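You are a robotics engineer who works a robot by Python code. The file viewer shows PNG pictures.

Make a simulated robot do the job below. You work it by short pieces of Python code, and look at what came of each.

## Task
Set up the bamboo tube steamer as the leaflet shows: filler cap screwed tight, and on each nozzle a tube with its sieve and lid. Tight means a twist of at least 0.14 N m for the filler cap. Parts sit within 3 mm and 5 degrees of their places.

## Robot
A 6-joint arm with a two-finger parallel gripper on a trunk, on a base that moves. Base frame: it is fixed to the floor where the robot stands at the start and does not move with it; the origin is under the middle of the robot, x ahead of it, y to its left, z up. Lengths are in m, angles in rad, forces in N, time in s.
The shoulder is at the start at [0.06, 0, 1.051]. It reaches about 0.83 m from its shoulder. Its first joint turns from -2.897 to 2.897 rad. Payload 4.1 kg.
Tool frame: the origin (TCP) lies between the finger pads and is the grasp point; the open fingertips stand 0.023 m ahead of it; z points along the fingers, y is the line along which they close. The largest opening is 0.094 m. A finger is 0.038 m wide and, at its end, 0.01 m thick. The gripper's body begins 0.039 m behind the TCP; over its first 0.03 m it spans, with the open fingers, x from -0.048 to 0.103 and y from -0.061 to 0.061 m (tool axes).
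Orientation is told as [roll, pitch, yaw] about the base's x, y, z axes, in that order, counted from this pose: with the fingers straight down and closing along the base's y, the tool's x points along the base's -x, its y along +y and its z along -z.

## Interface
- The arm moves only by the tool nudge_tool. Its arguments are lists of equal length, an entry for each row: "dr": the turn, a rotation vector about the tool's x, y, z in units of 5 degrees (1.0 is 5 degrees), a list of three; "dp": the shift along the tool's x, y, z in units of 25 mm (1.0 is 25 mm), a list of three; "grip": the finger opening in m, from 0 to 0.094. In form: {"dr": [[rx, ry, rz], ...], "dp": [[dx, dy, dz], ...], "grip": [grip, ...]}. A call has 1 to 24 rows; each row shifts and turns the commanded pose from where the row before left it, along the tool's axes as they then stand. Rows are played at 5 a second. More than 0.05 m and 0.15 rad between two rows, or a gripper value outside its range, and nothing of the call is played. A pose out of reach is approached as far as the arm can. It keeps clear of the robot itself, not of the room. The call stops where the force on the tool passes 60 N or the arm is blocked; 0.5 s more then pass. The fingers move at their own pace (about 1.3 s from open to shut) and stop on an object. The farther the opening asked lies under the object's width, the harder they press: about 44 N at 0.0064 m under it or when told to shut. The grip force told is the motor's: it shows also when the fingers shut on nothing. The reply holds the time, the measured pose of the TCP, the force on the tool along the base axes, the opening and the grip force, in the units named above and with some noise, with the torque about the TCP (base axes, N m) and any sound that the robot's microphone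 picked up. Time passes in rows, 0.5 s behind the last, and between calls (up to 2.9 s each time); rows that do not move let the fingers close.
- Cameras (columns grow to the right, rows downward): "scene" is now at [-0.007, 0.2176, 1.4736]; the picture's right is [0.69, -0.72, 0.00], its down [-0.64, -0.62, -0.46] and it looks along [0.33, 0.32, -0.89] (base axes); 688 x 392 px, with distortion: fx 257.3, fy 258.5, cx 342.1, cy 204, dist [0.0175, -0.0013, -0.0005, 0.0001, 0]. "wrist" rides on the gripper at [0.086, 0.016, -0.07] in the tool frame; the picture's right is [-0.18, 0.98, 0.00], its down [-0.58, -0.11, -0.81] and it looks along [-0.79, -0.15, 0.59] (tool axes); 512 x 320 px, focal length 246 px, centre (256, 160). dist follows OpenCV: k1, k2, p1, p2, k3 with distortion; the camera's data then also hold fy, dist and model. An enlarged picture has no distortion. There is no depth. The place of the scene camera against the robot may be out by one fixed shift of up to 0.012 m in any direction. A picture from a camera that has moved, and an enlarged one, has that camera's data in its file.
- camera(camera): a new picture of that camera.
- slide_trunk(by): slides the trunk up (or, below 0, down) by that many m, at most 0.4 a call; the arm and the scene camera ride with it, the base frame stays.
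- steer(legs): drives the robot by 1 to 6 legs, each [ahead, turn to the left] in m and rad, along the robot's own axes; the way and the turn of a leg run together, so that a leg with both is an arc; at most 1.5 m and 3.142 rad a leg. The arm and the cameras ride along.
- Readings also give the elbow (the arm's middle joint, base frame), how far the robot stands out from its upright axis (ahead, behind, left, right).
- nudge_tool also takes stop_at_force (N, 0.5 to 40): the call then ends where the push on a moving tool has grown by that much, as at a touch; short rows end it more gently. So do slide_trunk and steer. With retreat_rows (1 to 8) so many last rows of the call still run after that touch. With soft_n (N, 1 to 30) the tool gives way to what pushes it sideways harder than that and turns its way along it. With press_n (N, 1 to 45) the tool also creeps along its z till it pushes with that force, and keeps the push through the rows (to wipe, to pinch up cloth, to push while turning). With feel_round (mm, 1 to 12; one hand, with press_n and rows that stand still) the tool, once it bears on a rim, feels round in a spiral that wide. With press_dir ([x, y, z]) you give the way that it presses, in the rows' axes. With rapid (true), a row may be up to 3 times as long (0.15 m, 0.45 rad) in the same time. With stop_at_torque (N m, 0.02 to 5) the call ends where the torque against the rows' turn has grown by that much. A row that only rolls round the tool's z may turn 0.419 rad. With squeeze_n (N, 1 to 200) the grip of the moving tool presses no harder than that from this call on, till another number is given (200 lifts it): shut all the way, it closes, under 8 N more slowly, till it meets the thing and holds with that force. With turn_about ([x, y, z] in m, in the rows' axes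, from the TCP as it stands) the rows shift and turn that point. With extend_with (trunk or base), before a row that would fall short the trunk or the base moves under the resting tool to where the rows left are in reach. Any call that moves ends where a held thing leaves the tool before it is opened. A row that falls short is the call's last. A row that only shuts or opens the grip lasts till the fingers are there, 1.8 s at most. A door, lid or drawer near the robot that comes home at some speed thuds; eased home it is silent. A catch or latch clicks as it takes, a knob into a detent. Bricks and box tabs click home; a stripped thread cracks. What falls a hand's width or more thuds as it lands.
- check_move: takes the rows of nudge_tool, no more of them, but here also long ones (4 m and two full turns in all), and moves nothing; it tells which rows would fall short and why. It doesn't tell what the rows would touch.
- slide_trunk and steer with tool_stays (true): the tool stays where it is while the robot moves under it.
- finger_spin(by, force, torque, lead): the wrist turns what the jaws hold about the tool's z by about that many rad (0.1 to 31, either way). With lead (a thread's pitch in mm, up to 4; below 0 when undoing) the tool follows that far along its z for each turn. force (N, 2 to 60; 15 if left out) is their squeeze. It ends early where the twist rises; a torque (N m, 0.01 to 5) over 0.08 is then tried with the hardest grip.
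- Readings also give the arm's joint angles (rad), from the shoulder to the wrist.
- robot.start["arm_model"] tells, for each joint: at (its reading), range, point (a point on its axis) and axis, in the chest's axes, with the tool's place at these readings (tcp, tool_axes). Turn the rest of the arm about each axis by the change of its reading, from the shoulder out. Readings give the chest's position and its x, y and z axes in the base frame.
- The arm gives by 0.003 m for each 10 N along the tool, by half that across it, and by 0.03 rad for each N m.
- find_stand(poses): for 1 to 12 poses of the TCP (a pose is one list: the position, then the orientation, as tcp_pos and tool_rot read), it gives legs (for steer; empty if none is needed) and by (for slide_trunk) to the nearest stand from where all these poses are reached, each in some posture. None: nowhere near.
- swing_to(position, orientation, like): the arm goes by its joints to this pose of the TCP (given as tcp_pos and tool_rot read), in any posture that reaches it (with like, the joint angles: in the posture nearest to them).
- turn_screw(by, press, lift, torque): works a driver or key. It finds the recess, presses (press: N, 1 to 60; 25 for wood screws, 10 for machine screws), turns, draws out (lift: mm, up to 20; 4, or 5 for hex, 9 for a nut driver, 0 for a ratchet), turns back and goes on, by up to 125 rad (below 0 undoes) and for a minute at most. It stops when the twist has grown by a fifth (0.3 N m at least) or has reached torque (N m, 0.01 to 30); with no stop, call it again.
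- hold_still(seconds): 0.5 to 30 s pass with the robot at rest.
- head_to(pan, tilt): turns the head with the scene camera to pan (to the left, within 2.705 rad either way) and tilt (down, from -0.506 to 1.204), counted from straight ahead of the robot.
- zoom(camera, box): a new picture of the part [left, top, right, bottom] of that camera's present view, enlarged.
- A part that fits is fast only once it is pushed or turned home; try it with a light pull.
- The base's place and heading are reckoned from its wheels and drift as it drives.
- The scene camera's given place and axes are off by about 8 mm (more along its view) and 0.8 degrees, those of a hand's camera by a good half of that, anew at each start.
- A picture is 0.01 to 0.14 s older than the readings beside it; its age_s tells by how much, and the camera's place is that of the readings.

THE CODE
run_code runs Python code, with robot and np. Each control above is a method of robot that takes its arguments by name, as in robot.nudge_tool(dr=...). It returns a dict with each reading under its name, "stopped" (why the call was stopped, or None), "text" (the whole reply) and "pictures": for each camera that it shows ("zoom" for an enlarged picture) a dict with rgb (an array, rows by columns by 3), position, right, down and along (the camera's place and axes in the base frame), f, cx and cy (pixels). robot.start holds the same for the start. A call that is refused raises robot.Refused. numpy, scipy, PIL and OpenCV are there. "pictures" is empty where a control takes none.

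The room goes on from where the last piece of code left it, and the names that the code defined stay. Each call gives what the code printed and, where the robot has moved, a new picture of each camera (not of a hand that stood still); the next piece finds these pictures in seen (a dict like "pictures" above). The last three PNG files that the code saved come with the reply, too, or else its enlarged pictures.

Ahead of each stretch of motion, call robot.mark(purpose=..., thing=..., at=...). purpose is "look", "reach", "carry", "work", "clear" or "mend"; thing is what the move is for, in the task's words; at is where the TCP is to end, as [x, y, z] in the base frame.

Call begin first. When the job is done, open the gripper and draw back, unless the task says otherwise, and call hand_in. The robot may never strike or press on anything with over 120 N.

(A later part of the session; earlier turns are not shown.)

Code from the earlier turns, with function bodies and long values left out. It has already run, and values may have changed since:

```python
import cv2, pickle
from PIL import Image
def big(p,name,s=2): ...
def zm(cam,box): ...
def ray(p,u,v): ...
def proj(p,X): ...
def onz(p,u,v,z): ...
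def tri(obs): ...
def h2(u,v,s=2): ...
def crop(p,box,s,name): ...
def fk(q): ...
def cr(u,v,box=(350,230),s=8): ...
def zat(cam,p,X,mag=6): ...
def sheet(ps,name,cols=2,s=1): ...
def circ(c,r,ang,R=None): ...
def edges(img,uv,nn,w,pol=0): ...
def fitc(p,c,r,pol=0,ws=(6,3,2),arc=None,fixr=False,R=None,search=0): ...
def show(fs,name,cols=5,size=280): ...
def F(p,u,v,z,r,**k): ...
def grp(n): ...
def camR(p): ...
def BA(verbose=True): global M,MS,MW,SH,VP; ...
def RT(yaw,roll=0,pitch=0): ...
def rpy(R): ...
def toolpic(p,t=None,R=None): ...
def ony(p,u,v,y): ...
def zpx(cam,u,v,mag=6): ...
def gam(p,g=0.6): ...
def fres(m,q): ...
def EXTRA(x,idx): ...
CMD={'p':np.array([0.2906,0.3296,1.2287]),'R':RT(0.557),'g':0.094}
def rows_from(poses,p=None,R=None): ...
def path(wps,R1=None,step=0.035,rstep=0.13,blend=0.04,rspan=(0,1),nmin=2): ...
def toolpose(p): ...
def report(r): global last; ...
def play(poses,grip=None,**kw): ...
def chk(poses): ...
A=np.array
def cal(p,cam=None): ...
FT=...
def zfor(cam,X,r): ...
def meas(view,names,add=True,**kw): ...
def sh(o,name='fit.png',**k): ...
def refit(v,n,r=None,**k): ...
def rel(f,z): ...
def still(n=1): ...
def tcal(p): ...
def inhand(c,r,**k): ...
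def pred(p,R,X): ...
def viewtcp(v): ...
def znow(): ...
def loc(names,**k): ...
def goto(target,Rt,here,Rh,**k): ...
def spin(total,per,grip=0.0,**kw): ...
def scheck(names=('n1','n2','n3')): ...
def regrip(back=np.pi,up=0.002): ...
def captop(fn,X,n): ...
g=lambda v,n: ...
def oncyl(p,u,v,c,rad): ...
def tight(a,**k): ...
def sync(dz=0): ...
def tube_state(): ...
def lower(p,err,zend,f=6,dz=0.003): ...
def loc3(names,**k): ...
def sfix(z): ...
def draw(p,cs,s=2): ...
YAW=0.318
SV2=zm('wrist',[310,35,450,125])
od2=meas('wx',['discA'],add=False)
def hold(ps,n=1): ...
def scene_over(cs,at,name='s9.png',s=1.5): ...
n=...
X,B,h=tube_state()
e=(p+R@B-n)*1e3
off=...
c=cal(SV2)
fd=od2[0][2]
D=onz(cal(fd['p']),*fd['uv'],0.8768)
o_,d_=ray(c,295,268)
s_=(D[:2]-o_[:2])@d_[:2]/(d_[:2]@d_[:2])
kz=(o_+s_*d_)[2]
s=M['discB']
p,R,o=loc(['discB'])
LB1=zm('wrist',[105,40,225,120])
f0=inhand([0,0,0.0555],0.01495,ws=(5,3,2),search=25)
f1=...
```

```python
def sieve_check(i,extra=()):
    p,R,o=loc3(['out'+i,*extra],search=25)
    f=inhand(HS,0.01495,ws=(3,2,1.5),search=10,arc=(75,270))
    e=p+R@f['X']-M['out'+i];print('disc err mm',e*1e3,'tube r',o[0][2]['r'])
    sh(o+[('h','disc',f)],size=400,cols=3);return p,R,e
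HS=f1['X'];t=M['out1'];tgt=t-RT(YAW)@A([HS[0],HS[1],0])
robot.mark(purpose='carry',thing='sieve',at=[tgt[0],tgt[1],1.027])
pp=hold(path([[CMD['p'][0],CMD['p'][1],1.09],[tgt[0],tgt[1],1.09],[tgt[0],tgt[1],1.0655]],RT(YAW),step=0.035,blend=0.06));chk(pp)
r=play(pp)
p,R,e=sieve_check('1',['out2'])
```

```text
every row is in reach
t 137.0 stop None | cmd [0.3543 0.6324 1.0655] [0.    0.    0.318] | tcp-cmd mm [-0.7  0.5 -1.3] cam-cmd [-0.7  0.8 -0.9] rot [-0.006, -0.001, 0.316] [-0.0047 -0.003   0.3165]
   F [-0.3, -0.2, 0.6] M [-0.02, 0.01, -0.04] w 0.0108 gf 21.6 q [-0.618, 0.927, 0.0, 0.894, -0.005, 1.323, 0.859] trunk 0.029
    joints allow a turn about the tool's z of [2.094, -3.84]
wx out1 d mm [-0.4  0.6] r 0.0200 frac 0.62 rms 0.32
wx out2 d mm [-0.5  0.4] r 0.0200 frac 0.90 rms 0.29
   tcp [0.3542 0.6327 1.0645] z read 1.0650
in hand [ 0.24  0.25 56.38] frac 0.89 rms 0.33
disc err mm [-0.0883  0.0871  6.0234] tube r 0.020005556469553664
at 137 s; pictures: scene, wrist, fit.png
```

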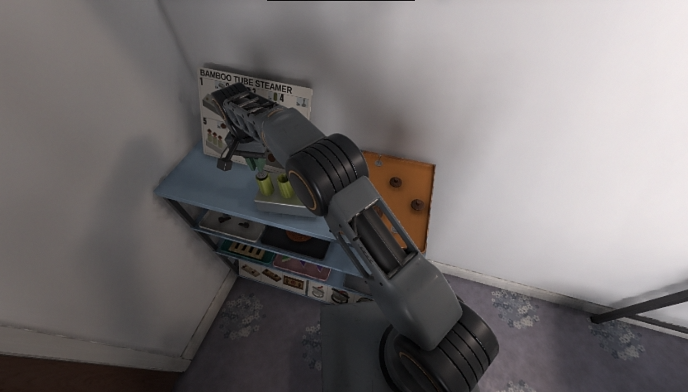

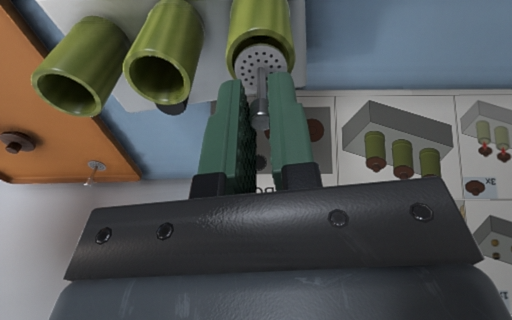

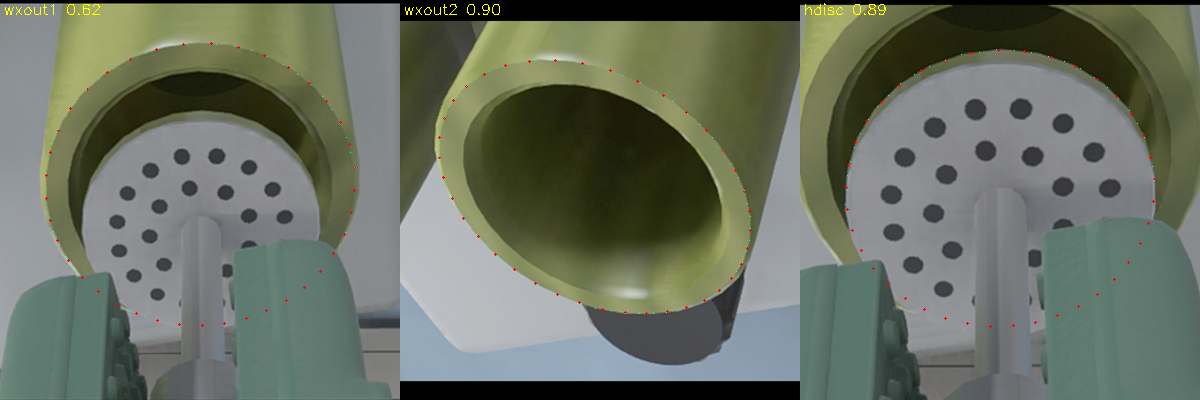

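```python
def sieve_in(i,p,e):
    CMD['p']=p.copy();q=p-0.8*A([e[0],e[1],0])
    zs=np.r_[p[2]-0.002,np.linspace(p[2]-0.005,1.0266,9)]
    r=play([(A([q[0],q[1],z]),CMD['R']) for z in zs],stop_at_force=3)
    return r
r=sieve_in('1',p,e)
p,R,o=loc3(['out2','out3'],search=25);print('err',(p-M['out1'])*1e3)
big(zm('wrist',[190,45,334,135]),'sv.png')
```

```text
t 139.6 stop None | cmd [0.3543 0.6327 1.0266] [0.    0.    0.318] | tcp-cmd mm [-0.7 -0.9  1. ] cam-cmd [-1.9  1.5  1. ] rot [-0.006, -0.001, 0.316] [-0.0064 -0.0015  0.3171]
   F [0.3, -0.8, -0.1] M [0.03, -0.01, -0.02] w 0.0108 gf 21.6 q [-0.618, 0.958, 0.0, 0.948, -0.005, 1.239, 0.859] trunk 0.029
    joints allow a turn about the tool's z of [2.094, -3.84]
wx out2 d mm [-1.4  1.1] r 0.0200 frac 0.93 rms 0.30
wx out3 d mm [-1.2  0.8] r 0.0201 frac 0.79 rms 0.34
   tcp [0.3542 0.6328 1.0272] z read 1.0271
err [-0.0496  0.2013 25.1202]
at 140 s; pictures: scene, wrist, sv.png
```

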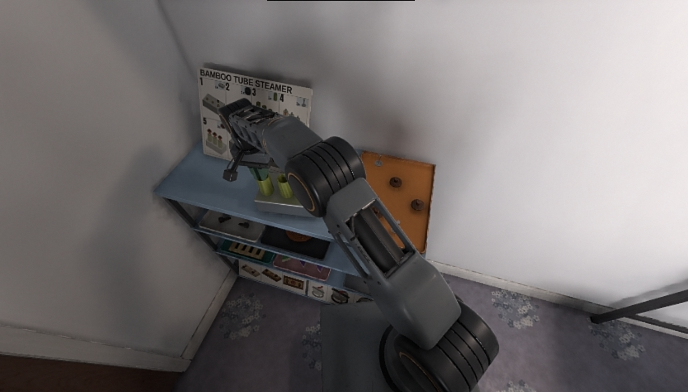

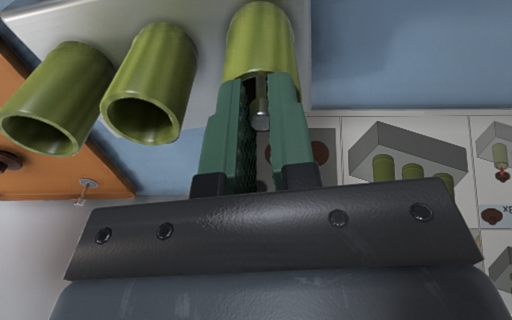

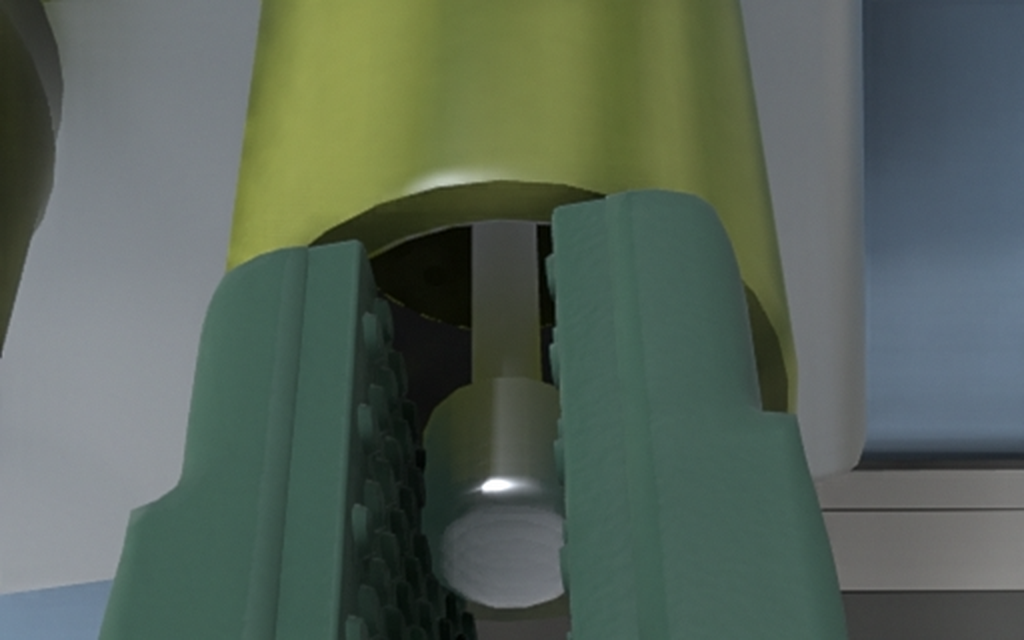

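```python
def sieve_release(i):
    robot.mark(purpose='clear',thing='sieve',at=[CMD['p'][0],CMD['p'][1],1.055])
    r=play(still(2)+path([[CMD['p'][0],CMD['p'][1],1.055]],step=0.015),0.028)
    Wz=zm('wrist',[200,35,320,110]);Wz['cam']='wrist'
    Sz=zat('scene',cal(robot.camera(camera='scene')['pictures']['scene'],'scene'),M['out'+i])
    sheet([cv2.resize(gam(Wz,0.7),None,fx=1.5,fy=1.5,interpolation=cv2.INTER_CUBIC),gam(Sz,0.7)],'sv.png');return Wz,Sz
Wz,Sz=sieve_release('1')
p,R,o=loc3(['out1','out2','out3'],search=25)
```

```text
t 141.2 stop None | cmd [0.3543 0.6327 1.055 ] [0.    0.    0.318] | tcp-cmd mm [-0.8 -1.4  1.2] cam-cmd [-1.1  0.6  1.7] rot [-0.006, -0.003, 0.316] [-0.0051 -0.0045  0.3189]
   F [0.1, 0.2, 1.1] M [-0.01, -0.03, 0.01] w 0.0286 gf 0.2 q [-0.618, 0.925, 0.0, 0.92, -0.005, 1.299, 0.857] trunk 0.029
    joints allow a turn about the tool's z of [2.094, -3.84]
wx out1 d mm [-0.8  1.9] r 0.0200 frac 0.76 rms 0.29
wx out2 d mm [-0.7  1.8] r 0.0200 frac 0.92 rms 0.33
wx out3 d mm [-0.5  1.8] r 0.0200 frac 0.84 rms 0.34
   tcp [0.354  0.6313 1.0564] z read 1.0557
at 141 s; pictures: scene, wrist, sv.png
```

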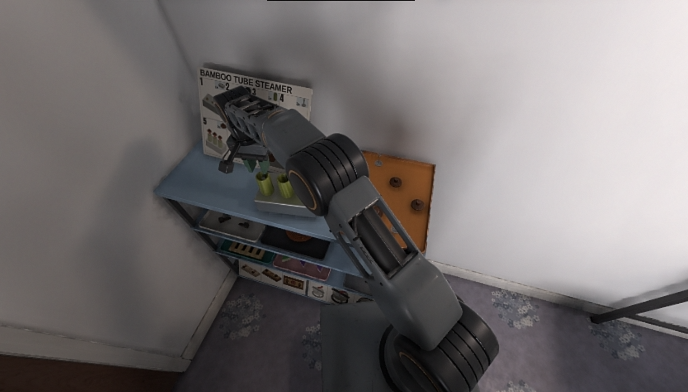

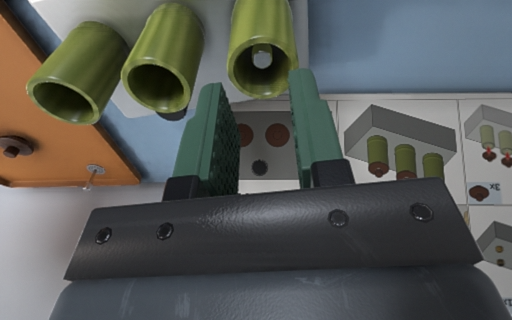

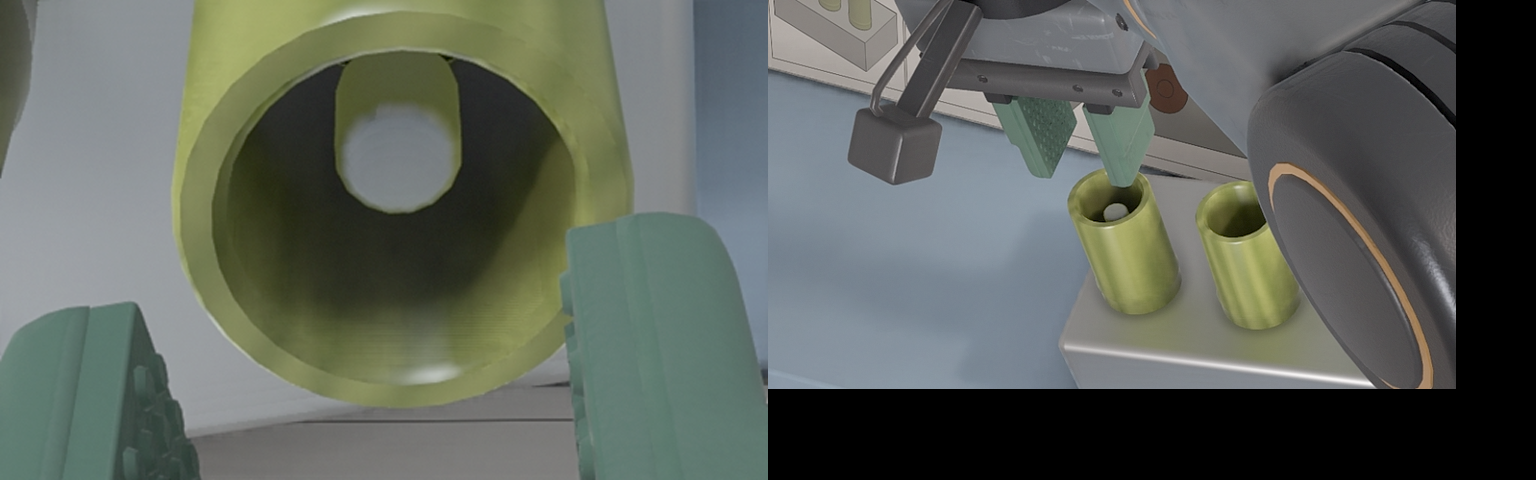

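```python
def knob(i,Wz,p,u=None,v=None):
    c=cal(Wz);pc,_=toolpose(Wz);c['position']=c['position']-pc+p;t=M['out'+i]
    c0=A([t[0],t[1],0.992]) if u is None else onz(c,u,v,0.992)
    f=fitc(c,c0,0.0058,arc=(-100,100),pol=-1,ws=(4,2,2),search=25 if u is None else 3)
    o_,d_=ray(c,*f['uv']);s_=(t[:2]-o_[:2])@d_[:2]/(d_[:2]@d_[:2])
    print('knob on axis',(o_+s_*d_-t)*1e3,'by size',(o_+(f['c']-o_)*0.0059/f['r']-t)*1e3,'frac',f['frac']);return f,c
f,c=knob('1',Wz,p,398/1.5,157/1.5)
X,res_=tri([(c,*f['uv']),(sfix(Sz),1115.5-768,212.5)]);print((X-M['out1'])*1e3,res_)
o2=meas('s',['discA'],add=False)
s=M['discA']
robot.mark(purpose='reach',thing='sieve',at=[s[0],s[1],0.932])
pp=hold(path([[0.46,0.52,1.057],[s[0]-0.01,s[1]+0.006,1.0],[s[0],s[1],0.955]],RT(YAW),step=0.037,blend=0.06),2);chk(pp)
r=play(pp,0.028)
p,R,o=loc(['discA']);sh([('k','1',f)]+o2+o,cols=3)
```

```text
knob on axis [  0.0523  -0.3028 -12.2986] by size [ -0.6185  -0.4186 -11.1897] frac 1.0
[ -0.5208  -0.3984 -11.3987] [0.0, 0.0]
s discA d mm [0.5 0.2] r 0.0147 frac 0.97 rms 0.12
every row is in reach
t 144.7 stop None | cmd [0.6772 0.3767 0.955 ] [0.    0.    0.318] | tcp-cmd mm [-0.3 -3.5  2.1] cam-cmd [-0.6 -1.3  1.8] rot [-0.006, -0.001, 0.316] [-0.0052 -0.0021  0.3176]
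   F [-0.3, -0.4, 0.1] M [0.02, -0.02, -0.01] w 0.0286 gf 0.0 q [0.061, 1.199, 0.0, 0.709, -0.005, 1.234, 0.178] trunk 0.029
    mean force [-0.24, 0.13, -0.47]
    joints allow a turn about the tool's z of [2.793, -3.142]
wx discA d mm [0.1 0.8] r 0.0150 frac 0.96 rms 0.22
   tcp from discA [0.677  0.3747 0.956 ]
at 145 s; pictures: scene, wrist, fit.png
```

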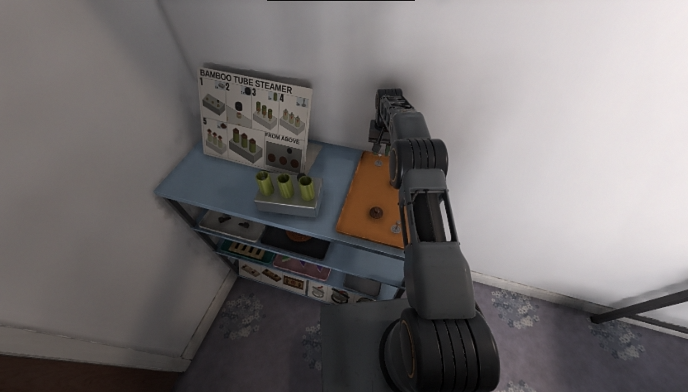

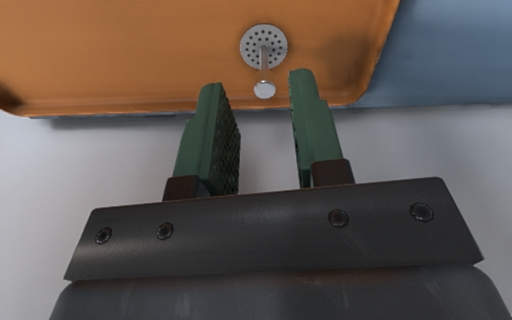

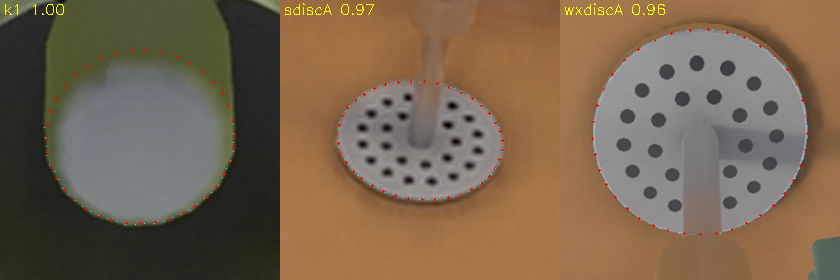

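```python
r=goto([s[0],s[1],0.9312],CMD['R'],0.25*p+0.75*CMD['p'],CMD['R'],step=0.012,grip=0.024)
f0=inhand([0,0,0.0555],0.01495,ws=(5,3,2),search=25)
if f0['frac']>0.6 and np.abs(f0['X'][:2]).max()<0.0022:
    r=play(still(1),0.0,squeeze_n=15)
    f1=inhand(f0['X'],0.01495,ws=(5,3,2),search=25)
    sh([('h','0',f0),('h','1',f1)],size=350,cols=2)
```

```text
t 145.9 stop None | cmd [0.6772 0.3767 0.9312] [0.    0.    0.318] | tcp-cmd mm [-0.6 -1.8  2.6] cam-cmd [-0.4  1.   1.6] rot [-0.006, -0.001, 0.316] [-0.0056 -0.0024  0.3181]
   F [-0.5, 1.6, -1.2] M [0.0, 0.04, -0.03] w 0.0254 gf 0.1 q [0.059, 1.243, 0.0, 0.695, -0.005, 1.203, 0.182] trunk 0.029
    joints allow a turn about the tool's z of [2.793, -3.142]
in hand [-0.58  0.4  56.17] frac 0.90 rms 0.29
t 147.7 stop None | cmd [0.6772 0.3767 0.9312] [0.    0.    0.318] | tcp-cmd mm [-0.2 -1.   2.4] cam-cmd [-1.4  0.4  1.4] rot [-0.006, -0.001, 0.316] [-0.0045 -0.0016  0.3181]
   F [0.2, 0.8, 0.0] M [0.03, -0.04, 0.0] w 0.0108 gf 18.0 q [0.058, 1.243, 0.0, 0.691, -0.007, 1.206, 0.183] trunk 0.029
    mean force [0.05, -0.03, 0.13]
    joints allow a turn about the tool's z of [2.793, -3.142]
in hand [-0.48  0.36 55.9 ] frac 0.73 rms 0.31
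at 148 s; pictures: scene, wrist, fit.png
```

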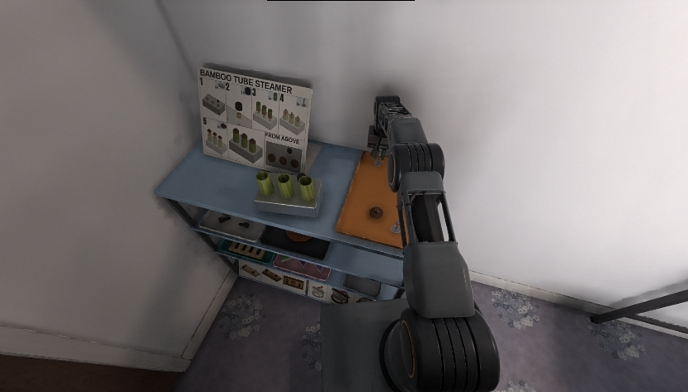

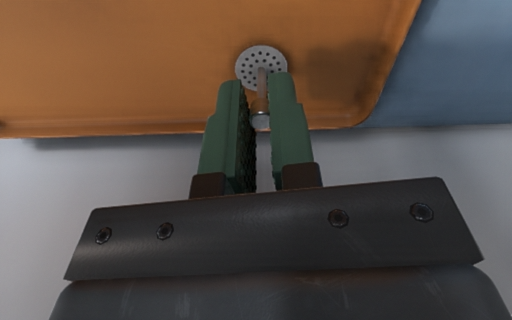

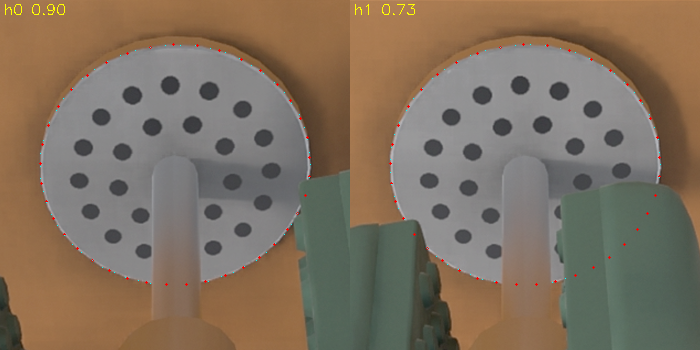

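```python
HS=f1['X'];t=M['out2'];tgt=t-RT(YAW)@A([HS[0],HS[1],0])
robot.mark(purpose='carry',thing='sieve',at=[tgt[0],tgt[1],1.027])
pp=hold(path([[CMD['p'][0],CMD['p'][1],0.99],[0.53,0.47,1.09],[tgt[0],tgt[1],1.092],[tgt[0],tgt[1],1.066]],RT(YAW),step=0.035,blend=0.06));chk(pp)
r=play(pp)
p,R,e=sieve_check('2',['out1','out3'])
```

```text
every row is in reach
t 151.1 stop None | cmd [0.3743 0.5696 1.066 ] [0.    0.    0.318] | tcp-cmd mm [-1.3 -0.2 -0.3] cam-cmd [-1.1  1.1  0.5] rot [-0.007, -0.001, 0.318] [-0.006  -0.0018  0.3191]
   F [0.2, 0.8, 0.6] M [-0.05, 0.02, 0.0] w 0.0108 gf 17.6 q [-0.543, 0.723, 0.0, 1.248, -0.007, 1.175, 0.784] trunk 0.029
    joints allow a turn about the tool's z of [2.094, -3.665]
wx out2 d mm [-0.4  1.1] r 0.0202 frac 0.50 rms 0.43
wx out1 d mm [-0.7  1.1] r 0.0200 frac 0.92 rms 0.26
wx out3 d mm [-0.5  0.9] r 0.0199 frac 0.88 rms 0.25
   tcp [0.3739 0.5697 1.0662] z read 1.0660
in hand [-0.31  0.34 57.25] frac 0.88 rms 0.35
disc err mm [-0.2717 -0.2504  6.8407] tube r 0.02016029026731056
at 151 s; pictures: scene, wrist, fit.png
```

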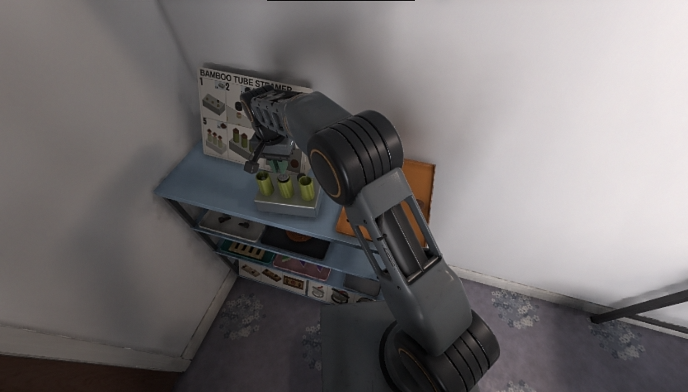

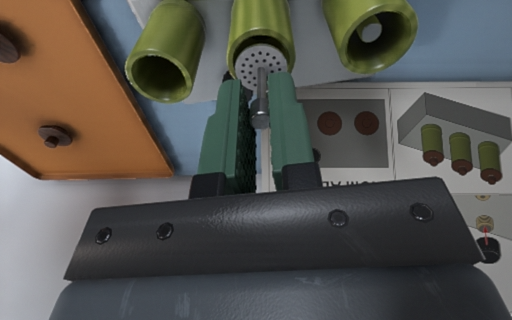

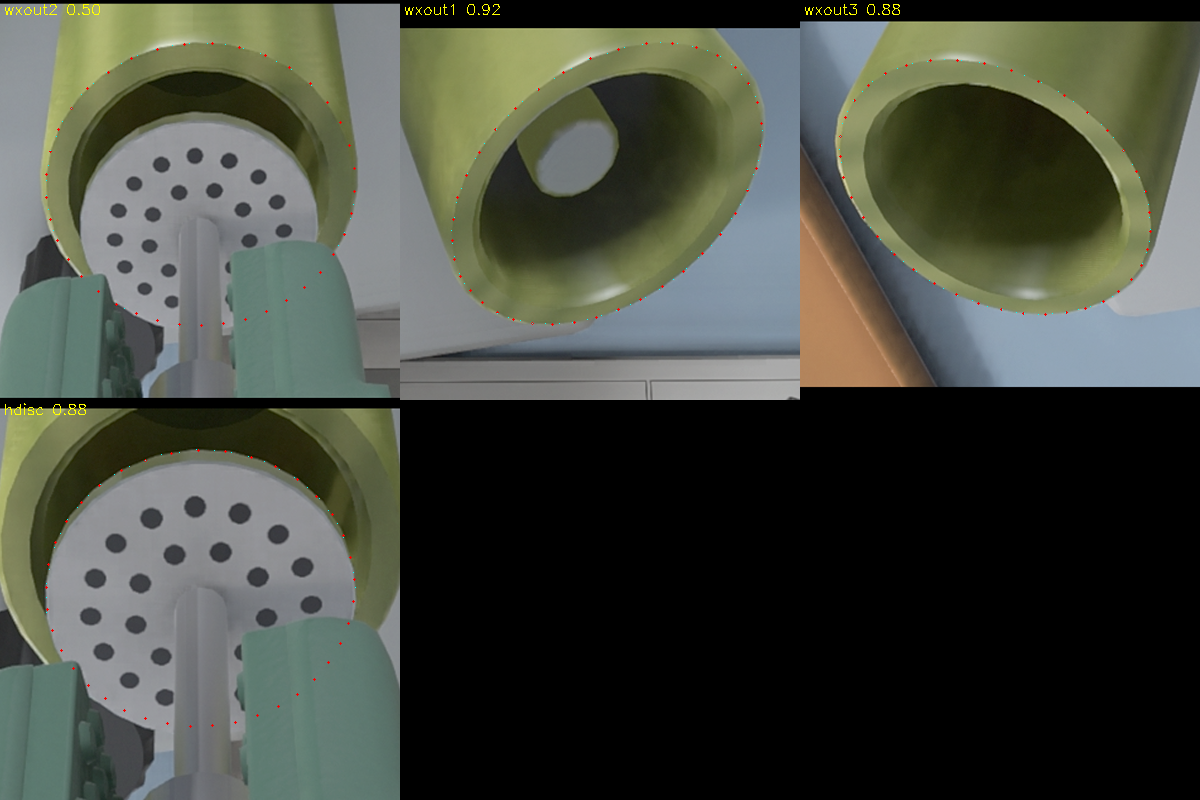

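```python
r=sieve_in('2',p,e)
if not r['stopped']:
    Wz,Sz=sieve_release('2')
    p,R,o=loc3(['out1','out2','out3'],search=25);f,c=knob('2',Wz,p)
```

```text
t 153.5 stop None | cmd [0.3742 0.5699 1.0266] [0.    0.    0.318] | tcp-cmd mm [ 0.2 -0.  -0.2] cam-cmd [-1.2  0.3  0.6] rot [-0.005, -0.002, 0.316] [-0.0067 -0.0012  0.3174]
   F [-0.3, -0.5, 0.1] M [-0.01, -0.01, 0.02] w 0.0108 gf 17.7 q [-0.543, 0.77, 0.0, 1.288, -0.005, 1.086, 0.784] trunk 0.029
    joints allow a turn about the tool's z of [2.094, -3.665]
t 155.1 stop None | cmd [0.3742 0.5699 1.055 ] [0.    0.    0.318] | tcp-cmd mm [-0.8 -1.5  0.5] cam-cmd [-0.9 -0.3  1. ] rot [-0.005, -0.002, 0.316] [-0.0049 -0.0028  0.3166]
   F [0.4, 0.0, -0.3] M [0.03, 0.05, 0.03] w 0.0278 gf 0.1 q [-0.541, 0.73, 0.0, 1.267, -0.005, 1.147, 0.782] trunk 0.029
    joints allow a turn about the tool's z of [2.094, -3.665]
wx out1 d mm [-1.   0.8] r 0.0198 frac 0.93 rms 0.28
wx out2 d mm [-1.1  1. ] r 0.0199 frac 0.70 rms 0.34
wx out3 d mm [-1.2  1.2] r 0.0199 frac 0.88 rms 0.27
   tcp [0.3742 0.5686 1.0563] z read 1.0554
knob on axis [ -0.0345   0.1939 -12.2687] by size [ -0.7136   0.073  -11.147 ] frac 0.9850746268656716
at 155 s; pictures: scene, wrist, sv.png
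```

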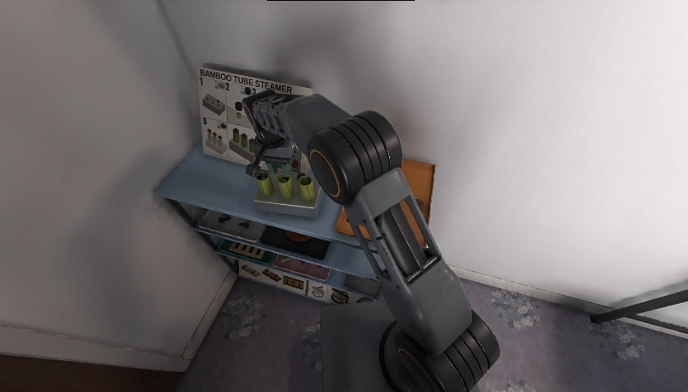

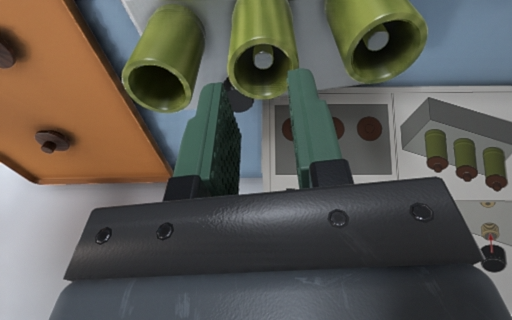

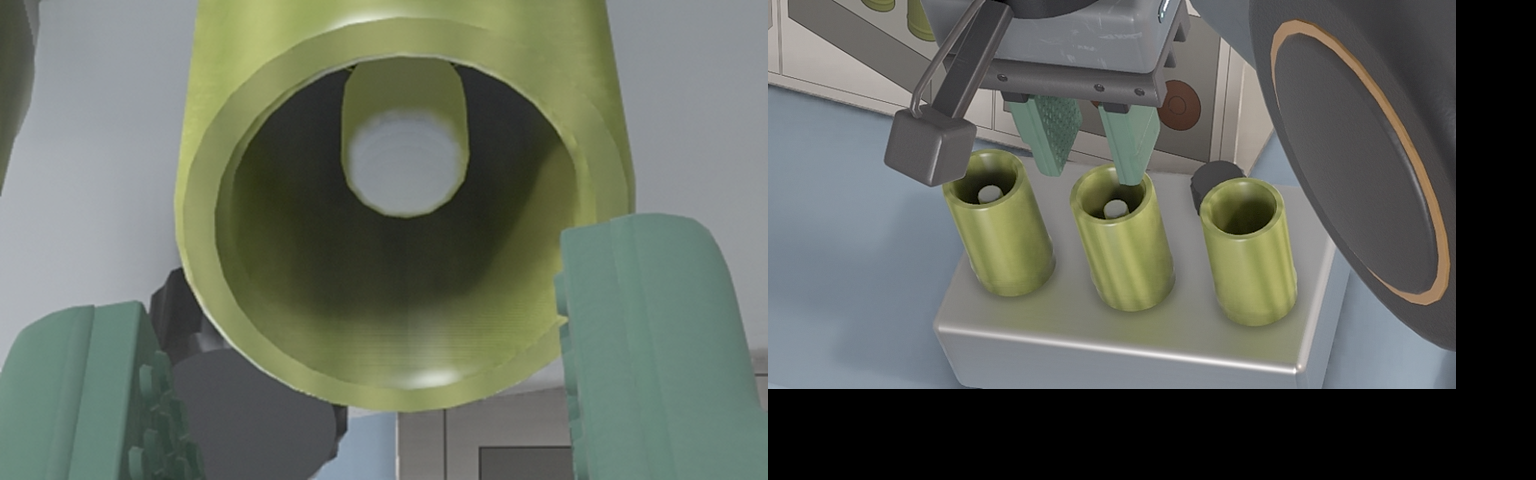

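```python
s=M['discC']
robot.mark(purpose='reach',thing='sieve',at=[s[0],s[1],0.932])
pp=hold(path([[0.40,0.43,1.056],[s[0]-0.002,s[1]+0.01,1.0],[s[0],s[1],0.955]],RT(YAW),step=0.037,blend=0.06),1)
r=play(pp,0.028)
p,R,o=loc(['discC']);sh(o,cols=1)
assert o[0][2]['frac']>0.7 and np.linalg.norm((p-s)[:2])<0.004
r=goto([s[0],s[1],0.9312],CMD['R'],0.5*p+0.5*CMD['p'],CMD['R'],step=0.012,grip=0.024)
f0=inhand([0,0,0.0555],0.01495,ws=(5,3,2),search=25)
if f0['frac']>0.6 and np.abs(f0['X'][:2]).max()<0.0022:
    r=play(still(1),0.0,squeeze_n=15)
    f1=inhand(f0['X'],0.01495,ws=(5,3,2),search=25)
    sh([('h','0',f0),('h','1',f1)],size=350,cols=2)
```

```text
t 158.2 stop None | cmd [0.4383 0.2216 0.955 ] [0.    0.    0.318] | tcp-cmd mm [-0.4 -3.4  2.8] cam-cmd [ 0.5 -1.1  4.8] rot [-0.005, -0.002, 0.316] [-0.0075 -0.0018  0.3183]
   F [0.4, -0.3, 0.3] M [0.03, 0.02, 0.02] w 0.0278 gf 0.1 q [0.127, 0.379, 0.0, 2.234, -0.01, 0.529, 0.12] trunk 0.029
    joints allow a turn about the tool's z of [2.793, -3.142]
wx discC d mm [2.1 1.1] r 0.0151 frac 0.95 rms 0.22
   tcp from discC [0.4383 0.2197 0.9569]
t 159.4 stop None | cmd [0.4383 0.2216 0.9312] [0.    0.    0.318] | tcp-cmd mm [-0.2 -0.3  1.8] cam-cmd [-0.4  1.8  2.9] rot [-0.005, -0.002, 0.316] [-0.0049 -0.0009  0.3182]
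   F [0.3, 0.3, 0.2] M [0.0, -0.02, 0.0] w 0.0236 gf 0.1 q [0.12, 0.454, 0.0, 2.227, -0.014, 0.461, 0.131] trunk 0.029
    joints allow a turn about the tool's z of [2.793, -3.142]
in hand [ 0.42 -0.48 56.2 ] frac 0.91 rms 0.30
t 161.0 stop None | cmd [0.4383 0.2216 0.9312] [0.    0.    0.318] | tcp-cmd mm [-0.2 -0.4  1.5] cam-cmd [-0.4  1.7  2.6] rot [-0.005, -0.002, 0.316] [-0.0049 -0.0011  0.318 ]
   F [-0.5, 0.4, 0.0] M [-0.02, 0.02, -0.02] w 0.0108 gf 14.1 q [0.12, 0.454, 0.0, 2.227, -0.014, 0.459, 0.131] trunk 0.029
    mean force [0.01, -0.09, 0.18]
    joints allow a turn about the tool's z of [2.793, -3.142]
in hand [ 0.38  0.35 55.94] frac 0.75 rms 0.30
at 161 s; pictures: scene, wrist, fit.png
```

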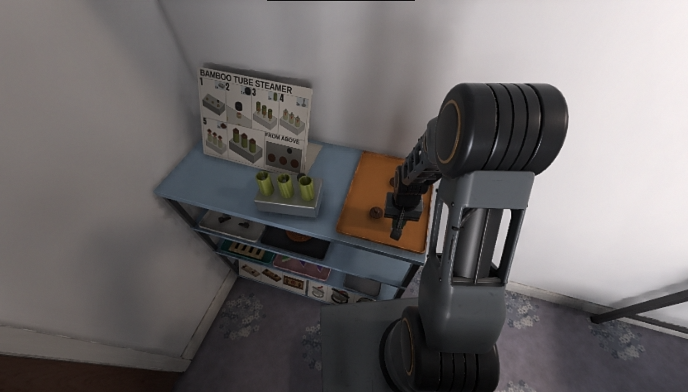

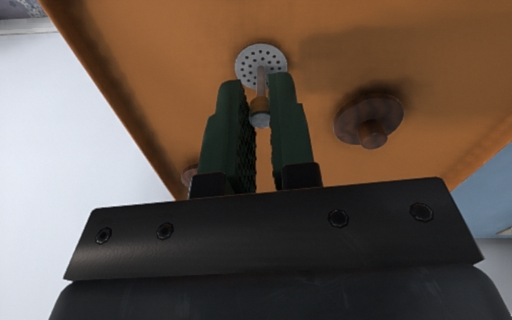

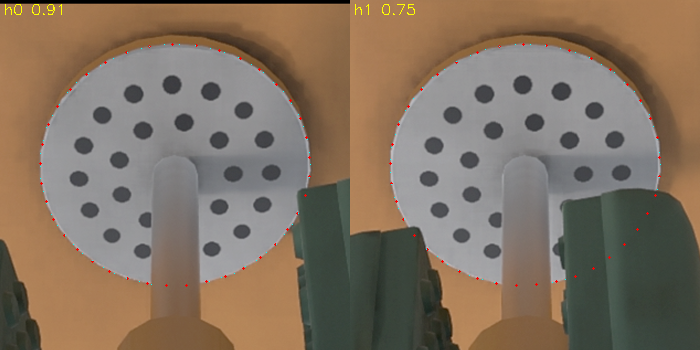

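```python
LB2=zm('wrist',[315,80,435,155]);LB2['cam']='wrist';ol=meas('wx',['lidB'],add=False,search=25)
CMD['R']=RT(0.3178,-0.0045,-0.0018);CMD['p']=CMD['p']+[0,0,0.0012]
HS=f1['X'];t=M['out3'];tgt=t-RT(YAW)@A([HS[0],HS[1],0])
robot.mark(purpose='carry',thing='sieve',at=[tgt[0],tgt[1],1.027])
pp=hold(path([[CMD['p'][0],CMD['p'][1],1.02],[0.415,0.38,1.09],[tgt[0],tgt[1],1.092],[tgt[0],tgt[1],1.066]],RT(YAW),step=0.035,blend=0.05,rspan=(0.1,0.8)))
r=play(pp)
p,R,e=sieve_check('3',['out2'])
big(LB2,'lb.png')
```

```text
wx lidB d mm [0.5 1.6] r 0.0217 frac 0.92 rms 0.36
t 164.4 stop None | cmd [0.3955 0.5074 1.066 ] [0.    0.    0.318] | tcp-cmd mm [-1.8 -0.3  0. ] cam-cmd [-1.6  1.7 -0.1] rot [-0.002, -0.002, 0.317] [-0.0012  0.0019  0.3172]
   F [0.1, -0.1, -0.1] M [0.01, -0.02, 0.02] w 0.0108 gf 14.6 q [-0.449, 0.579, 0.0, 1.489, -0.002, 1.073, 0.688] trunk 0.029
    joints allow a turn about the tool's z of [2.269, -3.665]
wx out3 d mm [-2.   0.8] r 0.0199 frac 0.60 rms 0.39
wx out2 d mm [-2.1  0.4] r 0.0198 frac 0.79 rms 0.30
   tcp [0.3957 0.5083 1.0664] z read 1.0660
in hand [ 0.54  0.33 57.31] frac 0.85 rms 0.33
disc err mm [-0.0145  0.7608  6.9624] tube r 0.019880807842448518
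at 164 s; pictures: scene, wrist, fit.png, lb.png
```

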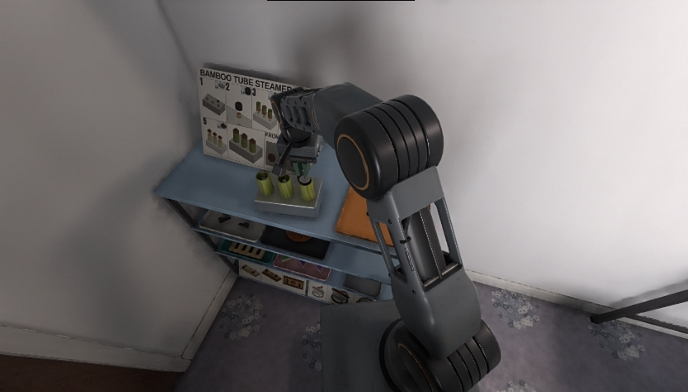

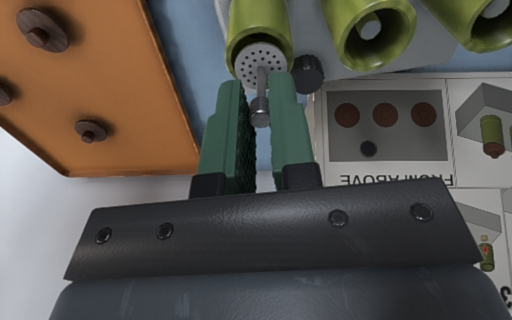

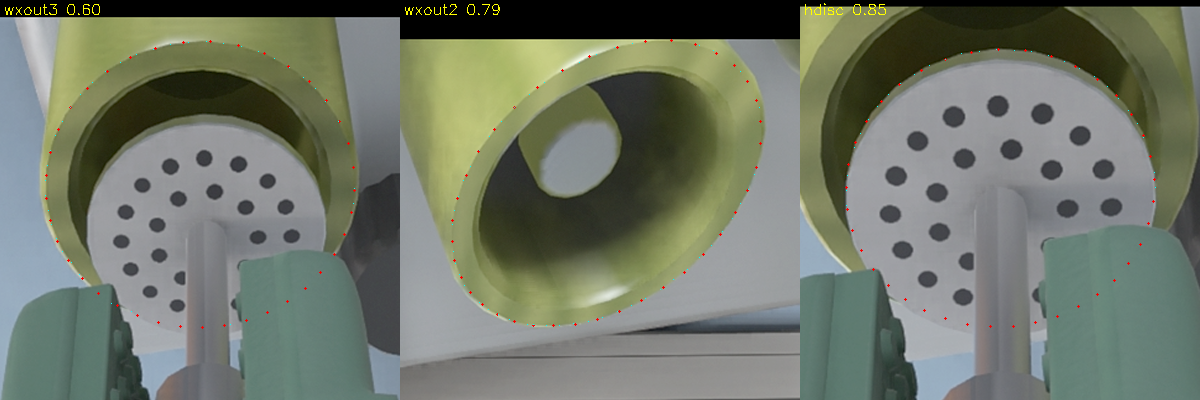

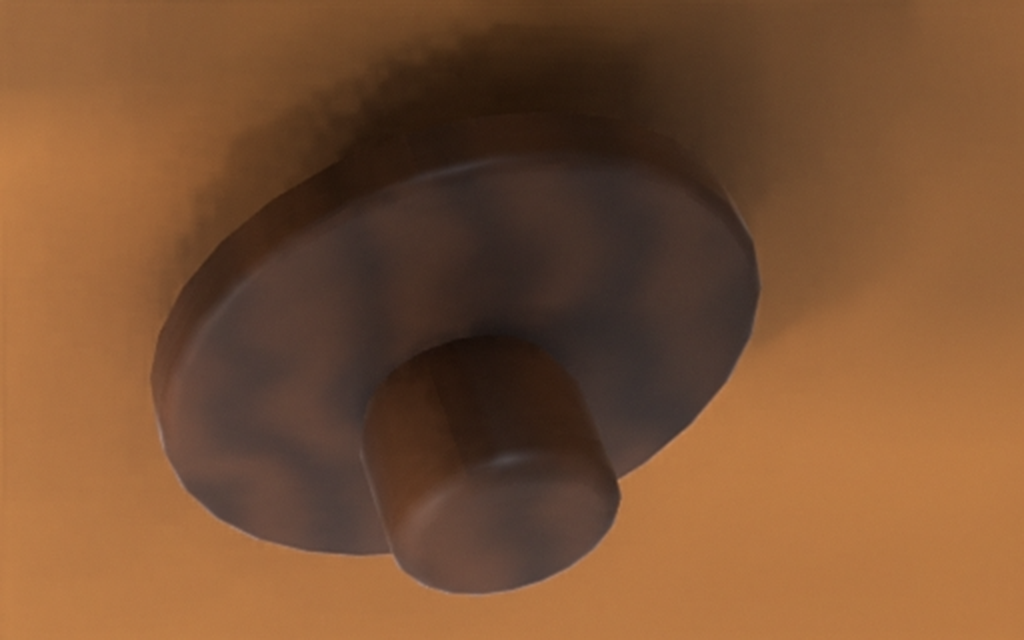

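```python
r=sieve_in('3',p,e)
if not r['stopped']:
    Wz,Sz=sieve_release('3')
    p,R,o=loc3(['out2','out3'],search=25);f,c=knob('3',Wz,p)
c=cal(LB2);fd=ol[0][2];D=onz(cal(fd['p']),*fd['uv'],0.8868)
o_,d_=ray(c,507/2,527/2);s_=(D[:2]-o_[:2])@d_[:2]/(d_[:2]@d_[:2]);print('lid knob top',o_+s_*d_,D);kz=(o_+s_*d_)[2]
c['rgb']=gam(LB2,0.55)
Image.fromarray(draw(c,[(D,0.0217),(D-[0,0,0.005],0.022),([D[0],D[1],kz],0.008),(D,0.0082),([D[0],D[1],0.8745],0.015)])).save('lb.png')
ol2=meas('wx',['lidA','lidB'],add=False,search=25)
```

```text
t 166.9 stop None | cmd [0.3957 0.5077 1.0266] [0.    0.    0.318] | tcp-cmd mm [-0.   0.2 -0.4] cam-cmd [-0.7 -0.2  0.8] rot [-0.002, -0.002, 0.317] [-0.0007 -0.0006  0.315 ]
   F [0.0, 0.1, -1.0] M [0.03, 0.01, 0.05] w 0.0108 gf 15.0 q [-0.447, 0.634, 0.0, 1.525, -0.002, 0.981, 0.688] trunk 0.029
    joints allow a turn about the tool's z of [2.269, -3.665]
t 168.5 stop None | cmd [0.3957 0.5077 1.055 ] [0.    0.    0.318] | tcp-cmd mm [ 0.6 -1.6 -0.4] cam-cmd [0.8 0.2 0.6] rot [-0.002, -0.002, 0.317] [-0.0007 -0.0021  0.316 ]
   F [-1.1, 0.1, -0.7] M [0.02, -0.01, 0.01] w 0.0278 gf 0.0 q [-0.447, 0.592, 0.0, 1.504, -0.002, 1.045, 0.686] trunk 0.029
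    joints allow a turn about the tool's z of [2.269, -3.665]
wx out2 d mm [0.7 1.3] r 0.0200 frac 0.87 rms 0.30
wx out3 d mm [0.8 1. ] r 0.0199 frac 0.82 rms 0.26
   tcp [0.3961 0.507  1.055 ] z read 1.0550
knob on axis [ -0.0317   0.1832 -11.5403] by size [  0.1612   0.2165 -11.8607] frac 0.9552238805970149
lid knob top [0.4633 0.2995 0.9023] [0.4634 0.2994 0.8868]
wx lidA d mm [0.7 0.9] r 0.0216 frac 0.88 rms 0.32
wx lidB d mm [0.4 1.4] r 0.0217 frac 0.92 rms 0.33
at 169 s; pictures: scene, wrist, sv.png, lb.png
```

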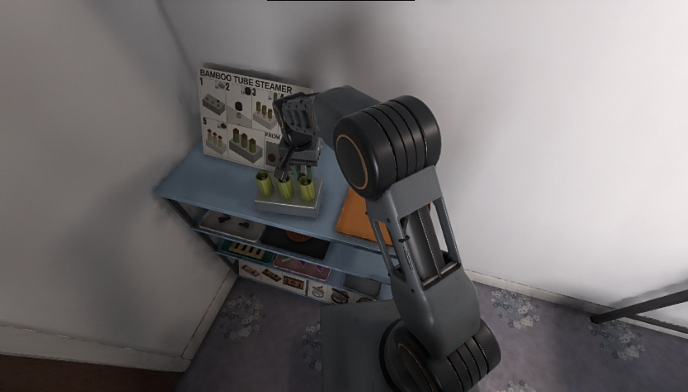

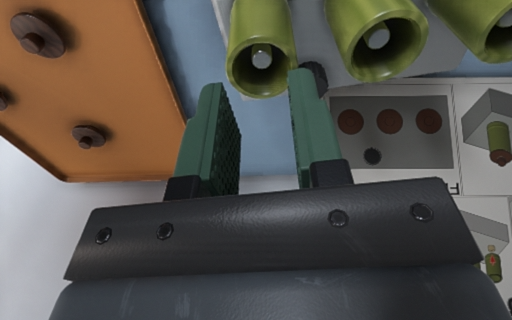

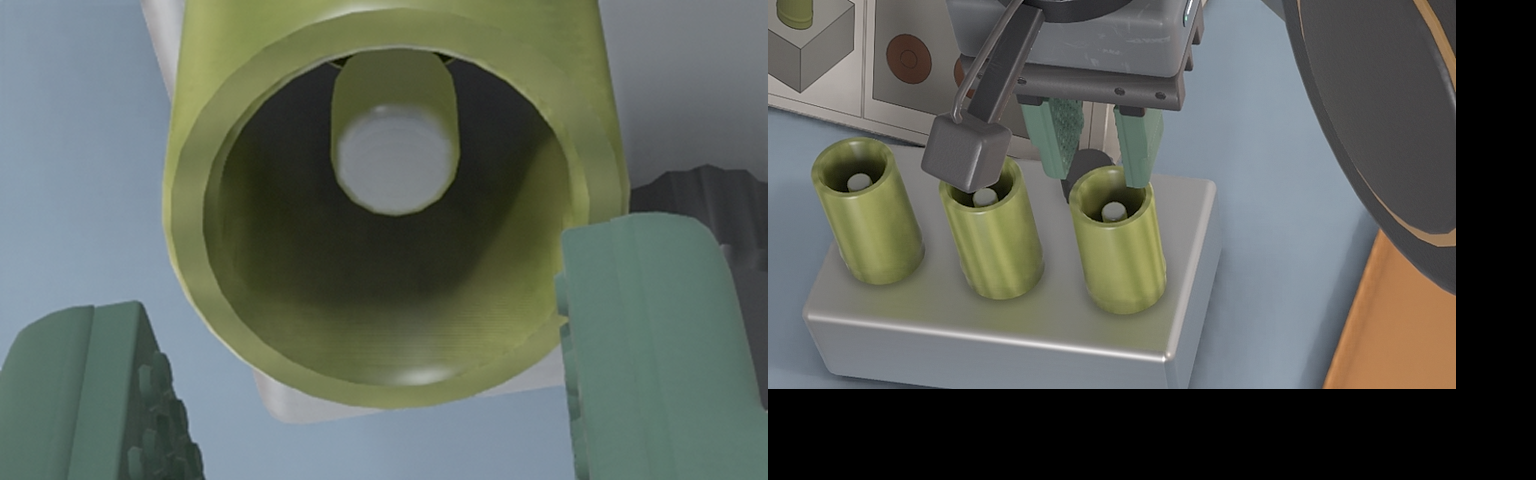

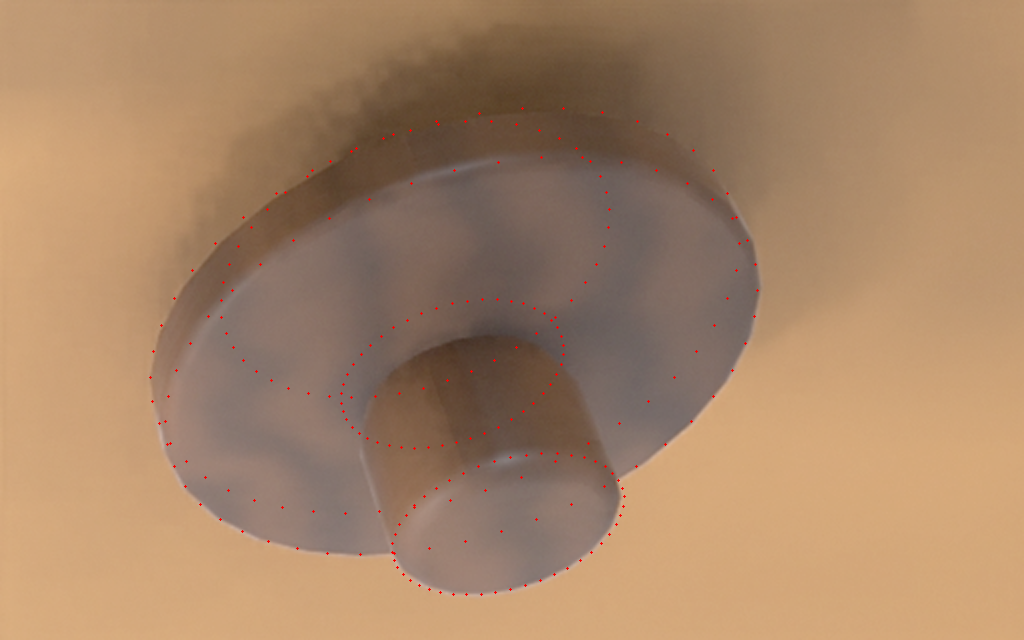

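```python
FT['lid']=(0.0217,dict(arc=[(-100,-25),(25,100)],ws=(5,3,2),search=25))
s=M['lidB']
robot.mark(purpose='reach',thing='lid',at=[s[0],s[1],0.9155])
pp=hold(path([[0.42,0.43,1.05],[s[0]-0.003,s[1]+0.01,0.985],[s[0],s[1],0.94]],RT(YAW),step=0.035,blend=0.06),1)
r=play(pp,0.032)
p,R,o=loc(['lidB']);sh(o,cols=1,size=400)
```

```text
t 170.9 stop None | cmd [0.4629 0.2979 0.94  ] [0.    0.    0.318] | tcp-cmd mm [-0.4 -2.3 -0.4] cam-cmd [-0.9  0.1 -1.3] rot [-0.002, 0.0, 0.317] [-0.0011 -0.0016  0.3181]
   F [0.1, 0.0, -0.5] M [0.01, 0.0, 0.02] w 0.0319 gf 0.0 q [-0.019, 0.552, 0.0, 2.011, -0.002, 0.578, 0.26] trunk 0.029
    joints allow a turn about the tool's z of [2.618, -3.142]
wx lidB d mm [-0.3  1. ] r 0.0215 frac 0.80 rms 0.32
   tcp from lidB [0.4618 0.2969 0.9396]
at 171 s; pictures: scene, wrist, fit.png
```

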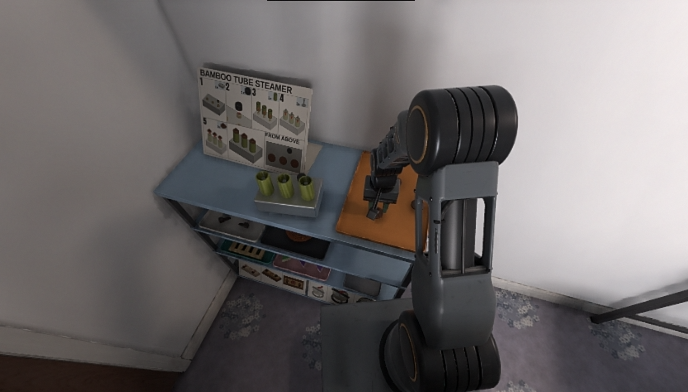

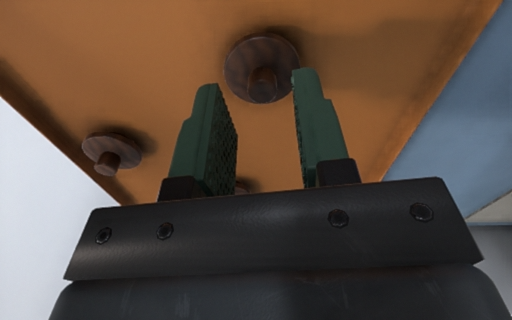

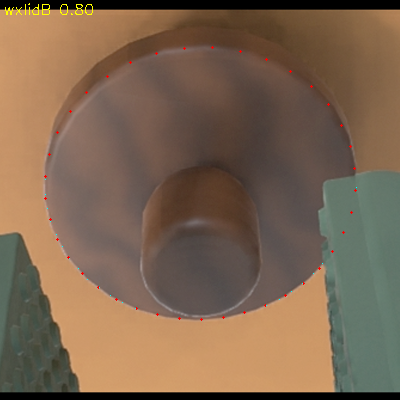

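```python
def lid_state(zu,x0=(0,0)):
    w=robot.camera(camera='wrist')['pictures']['wrist']
    z=tcal(zm('wrist',[196,45,326,126]))
    fb=fitc(z,[x0[0],x0[1],zu],0.0217,arc=(118,235),fixr=True,ws=(6,3,2),search=6)
    fk=inhand([x0[0],x0[1],zu-0.0201],0.0078,arc=(-85,85),ws=(4,2,2),search=14,fixr=True)
    print('lid underside',np.round(fb['c']*1e3,2),round(fb['frac'],2));return fb['c'],[('h','under',fb),('h','knob',fk)]
r=goto([s[0],s[1],0.9152],CMD['R'],0.6*p+0.4*CMD['p'],CMD['R'],step=0.012,grip=0.029)
ZU=znow()-0.8822
U,h0=lid_state(ZU)
if np.abs(U[:2]).max()<0.0025:
    r=play(still(1),0.0,squeeze_n=20)
    U,h=lid_state(ZU);h0+=h
sh(h0,size=350,cols=4)
```

```text
t 172.0 stop None | cmd [0.4629 0.2979 0.9152] [0.    0.    0.318] | tcp-cmd mm [-2.2  1.1 -1.1] cam-cmd [-0.5  1.8  0.2] rot [-0.002, -0.002, 0.317] [-0.0003 -0.0018  0.3169]
   F [-0.4, -0.6, -0.6] M [0.0, -0.01, 0.0] w 0.0288 gf 0.2 q [-0.023, 0.613, 0.0, 2.0, -0.003, 0.527, 0.265] trunk 0.029
    joints allow a turn about the tool's z of [2.618, -3.142]
in hand [ 0.92 -1.14 12.67] frac 0.68 rms 0.49
lid underside [ 0.34 -1.18 32.77] 0.79
t 173.5 stop None | cmd [0.4629 0.2979 0.9152] [0.    0.    0.318] | tcp-cmd mm [-2.3  1.3 -1.1] cam-cmd [-0.6  1.9  0.2] rot [-0.002, -0.002, 0.317] [-0.0009 -0.0023  0.317 ]
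   F [-0.2, -0.4, -0.8] M [0.0, 0.01, -0.02] w 0.0145 gf 17.3 q [-0.024, 0.613, 0.0, 2.0, -0.003, 0.527, 0.267] trunk 0.029
    mean force [0.01, 0.02, 0.14]
    joints allow a turn about the tool's z of [2.618, -3.142]
in hand [ 0.69  0.21 12.67] frac 0.65 rms 0.33
lid underside [ 0.22  0.2  32.77] 0.64
at 174 s; pictures: scene, wrist, fit.png
```

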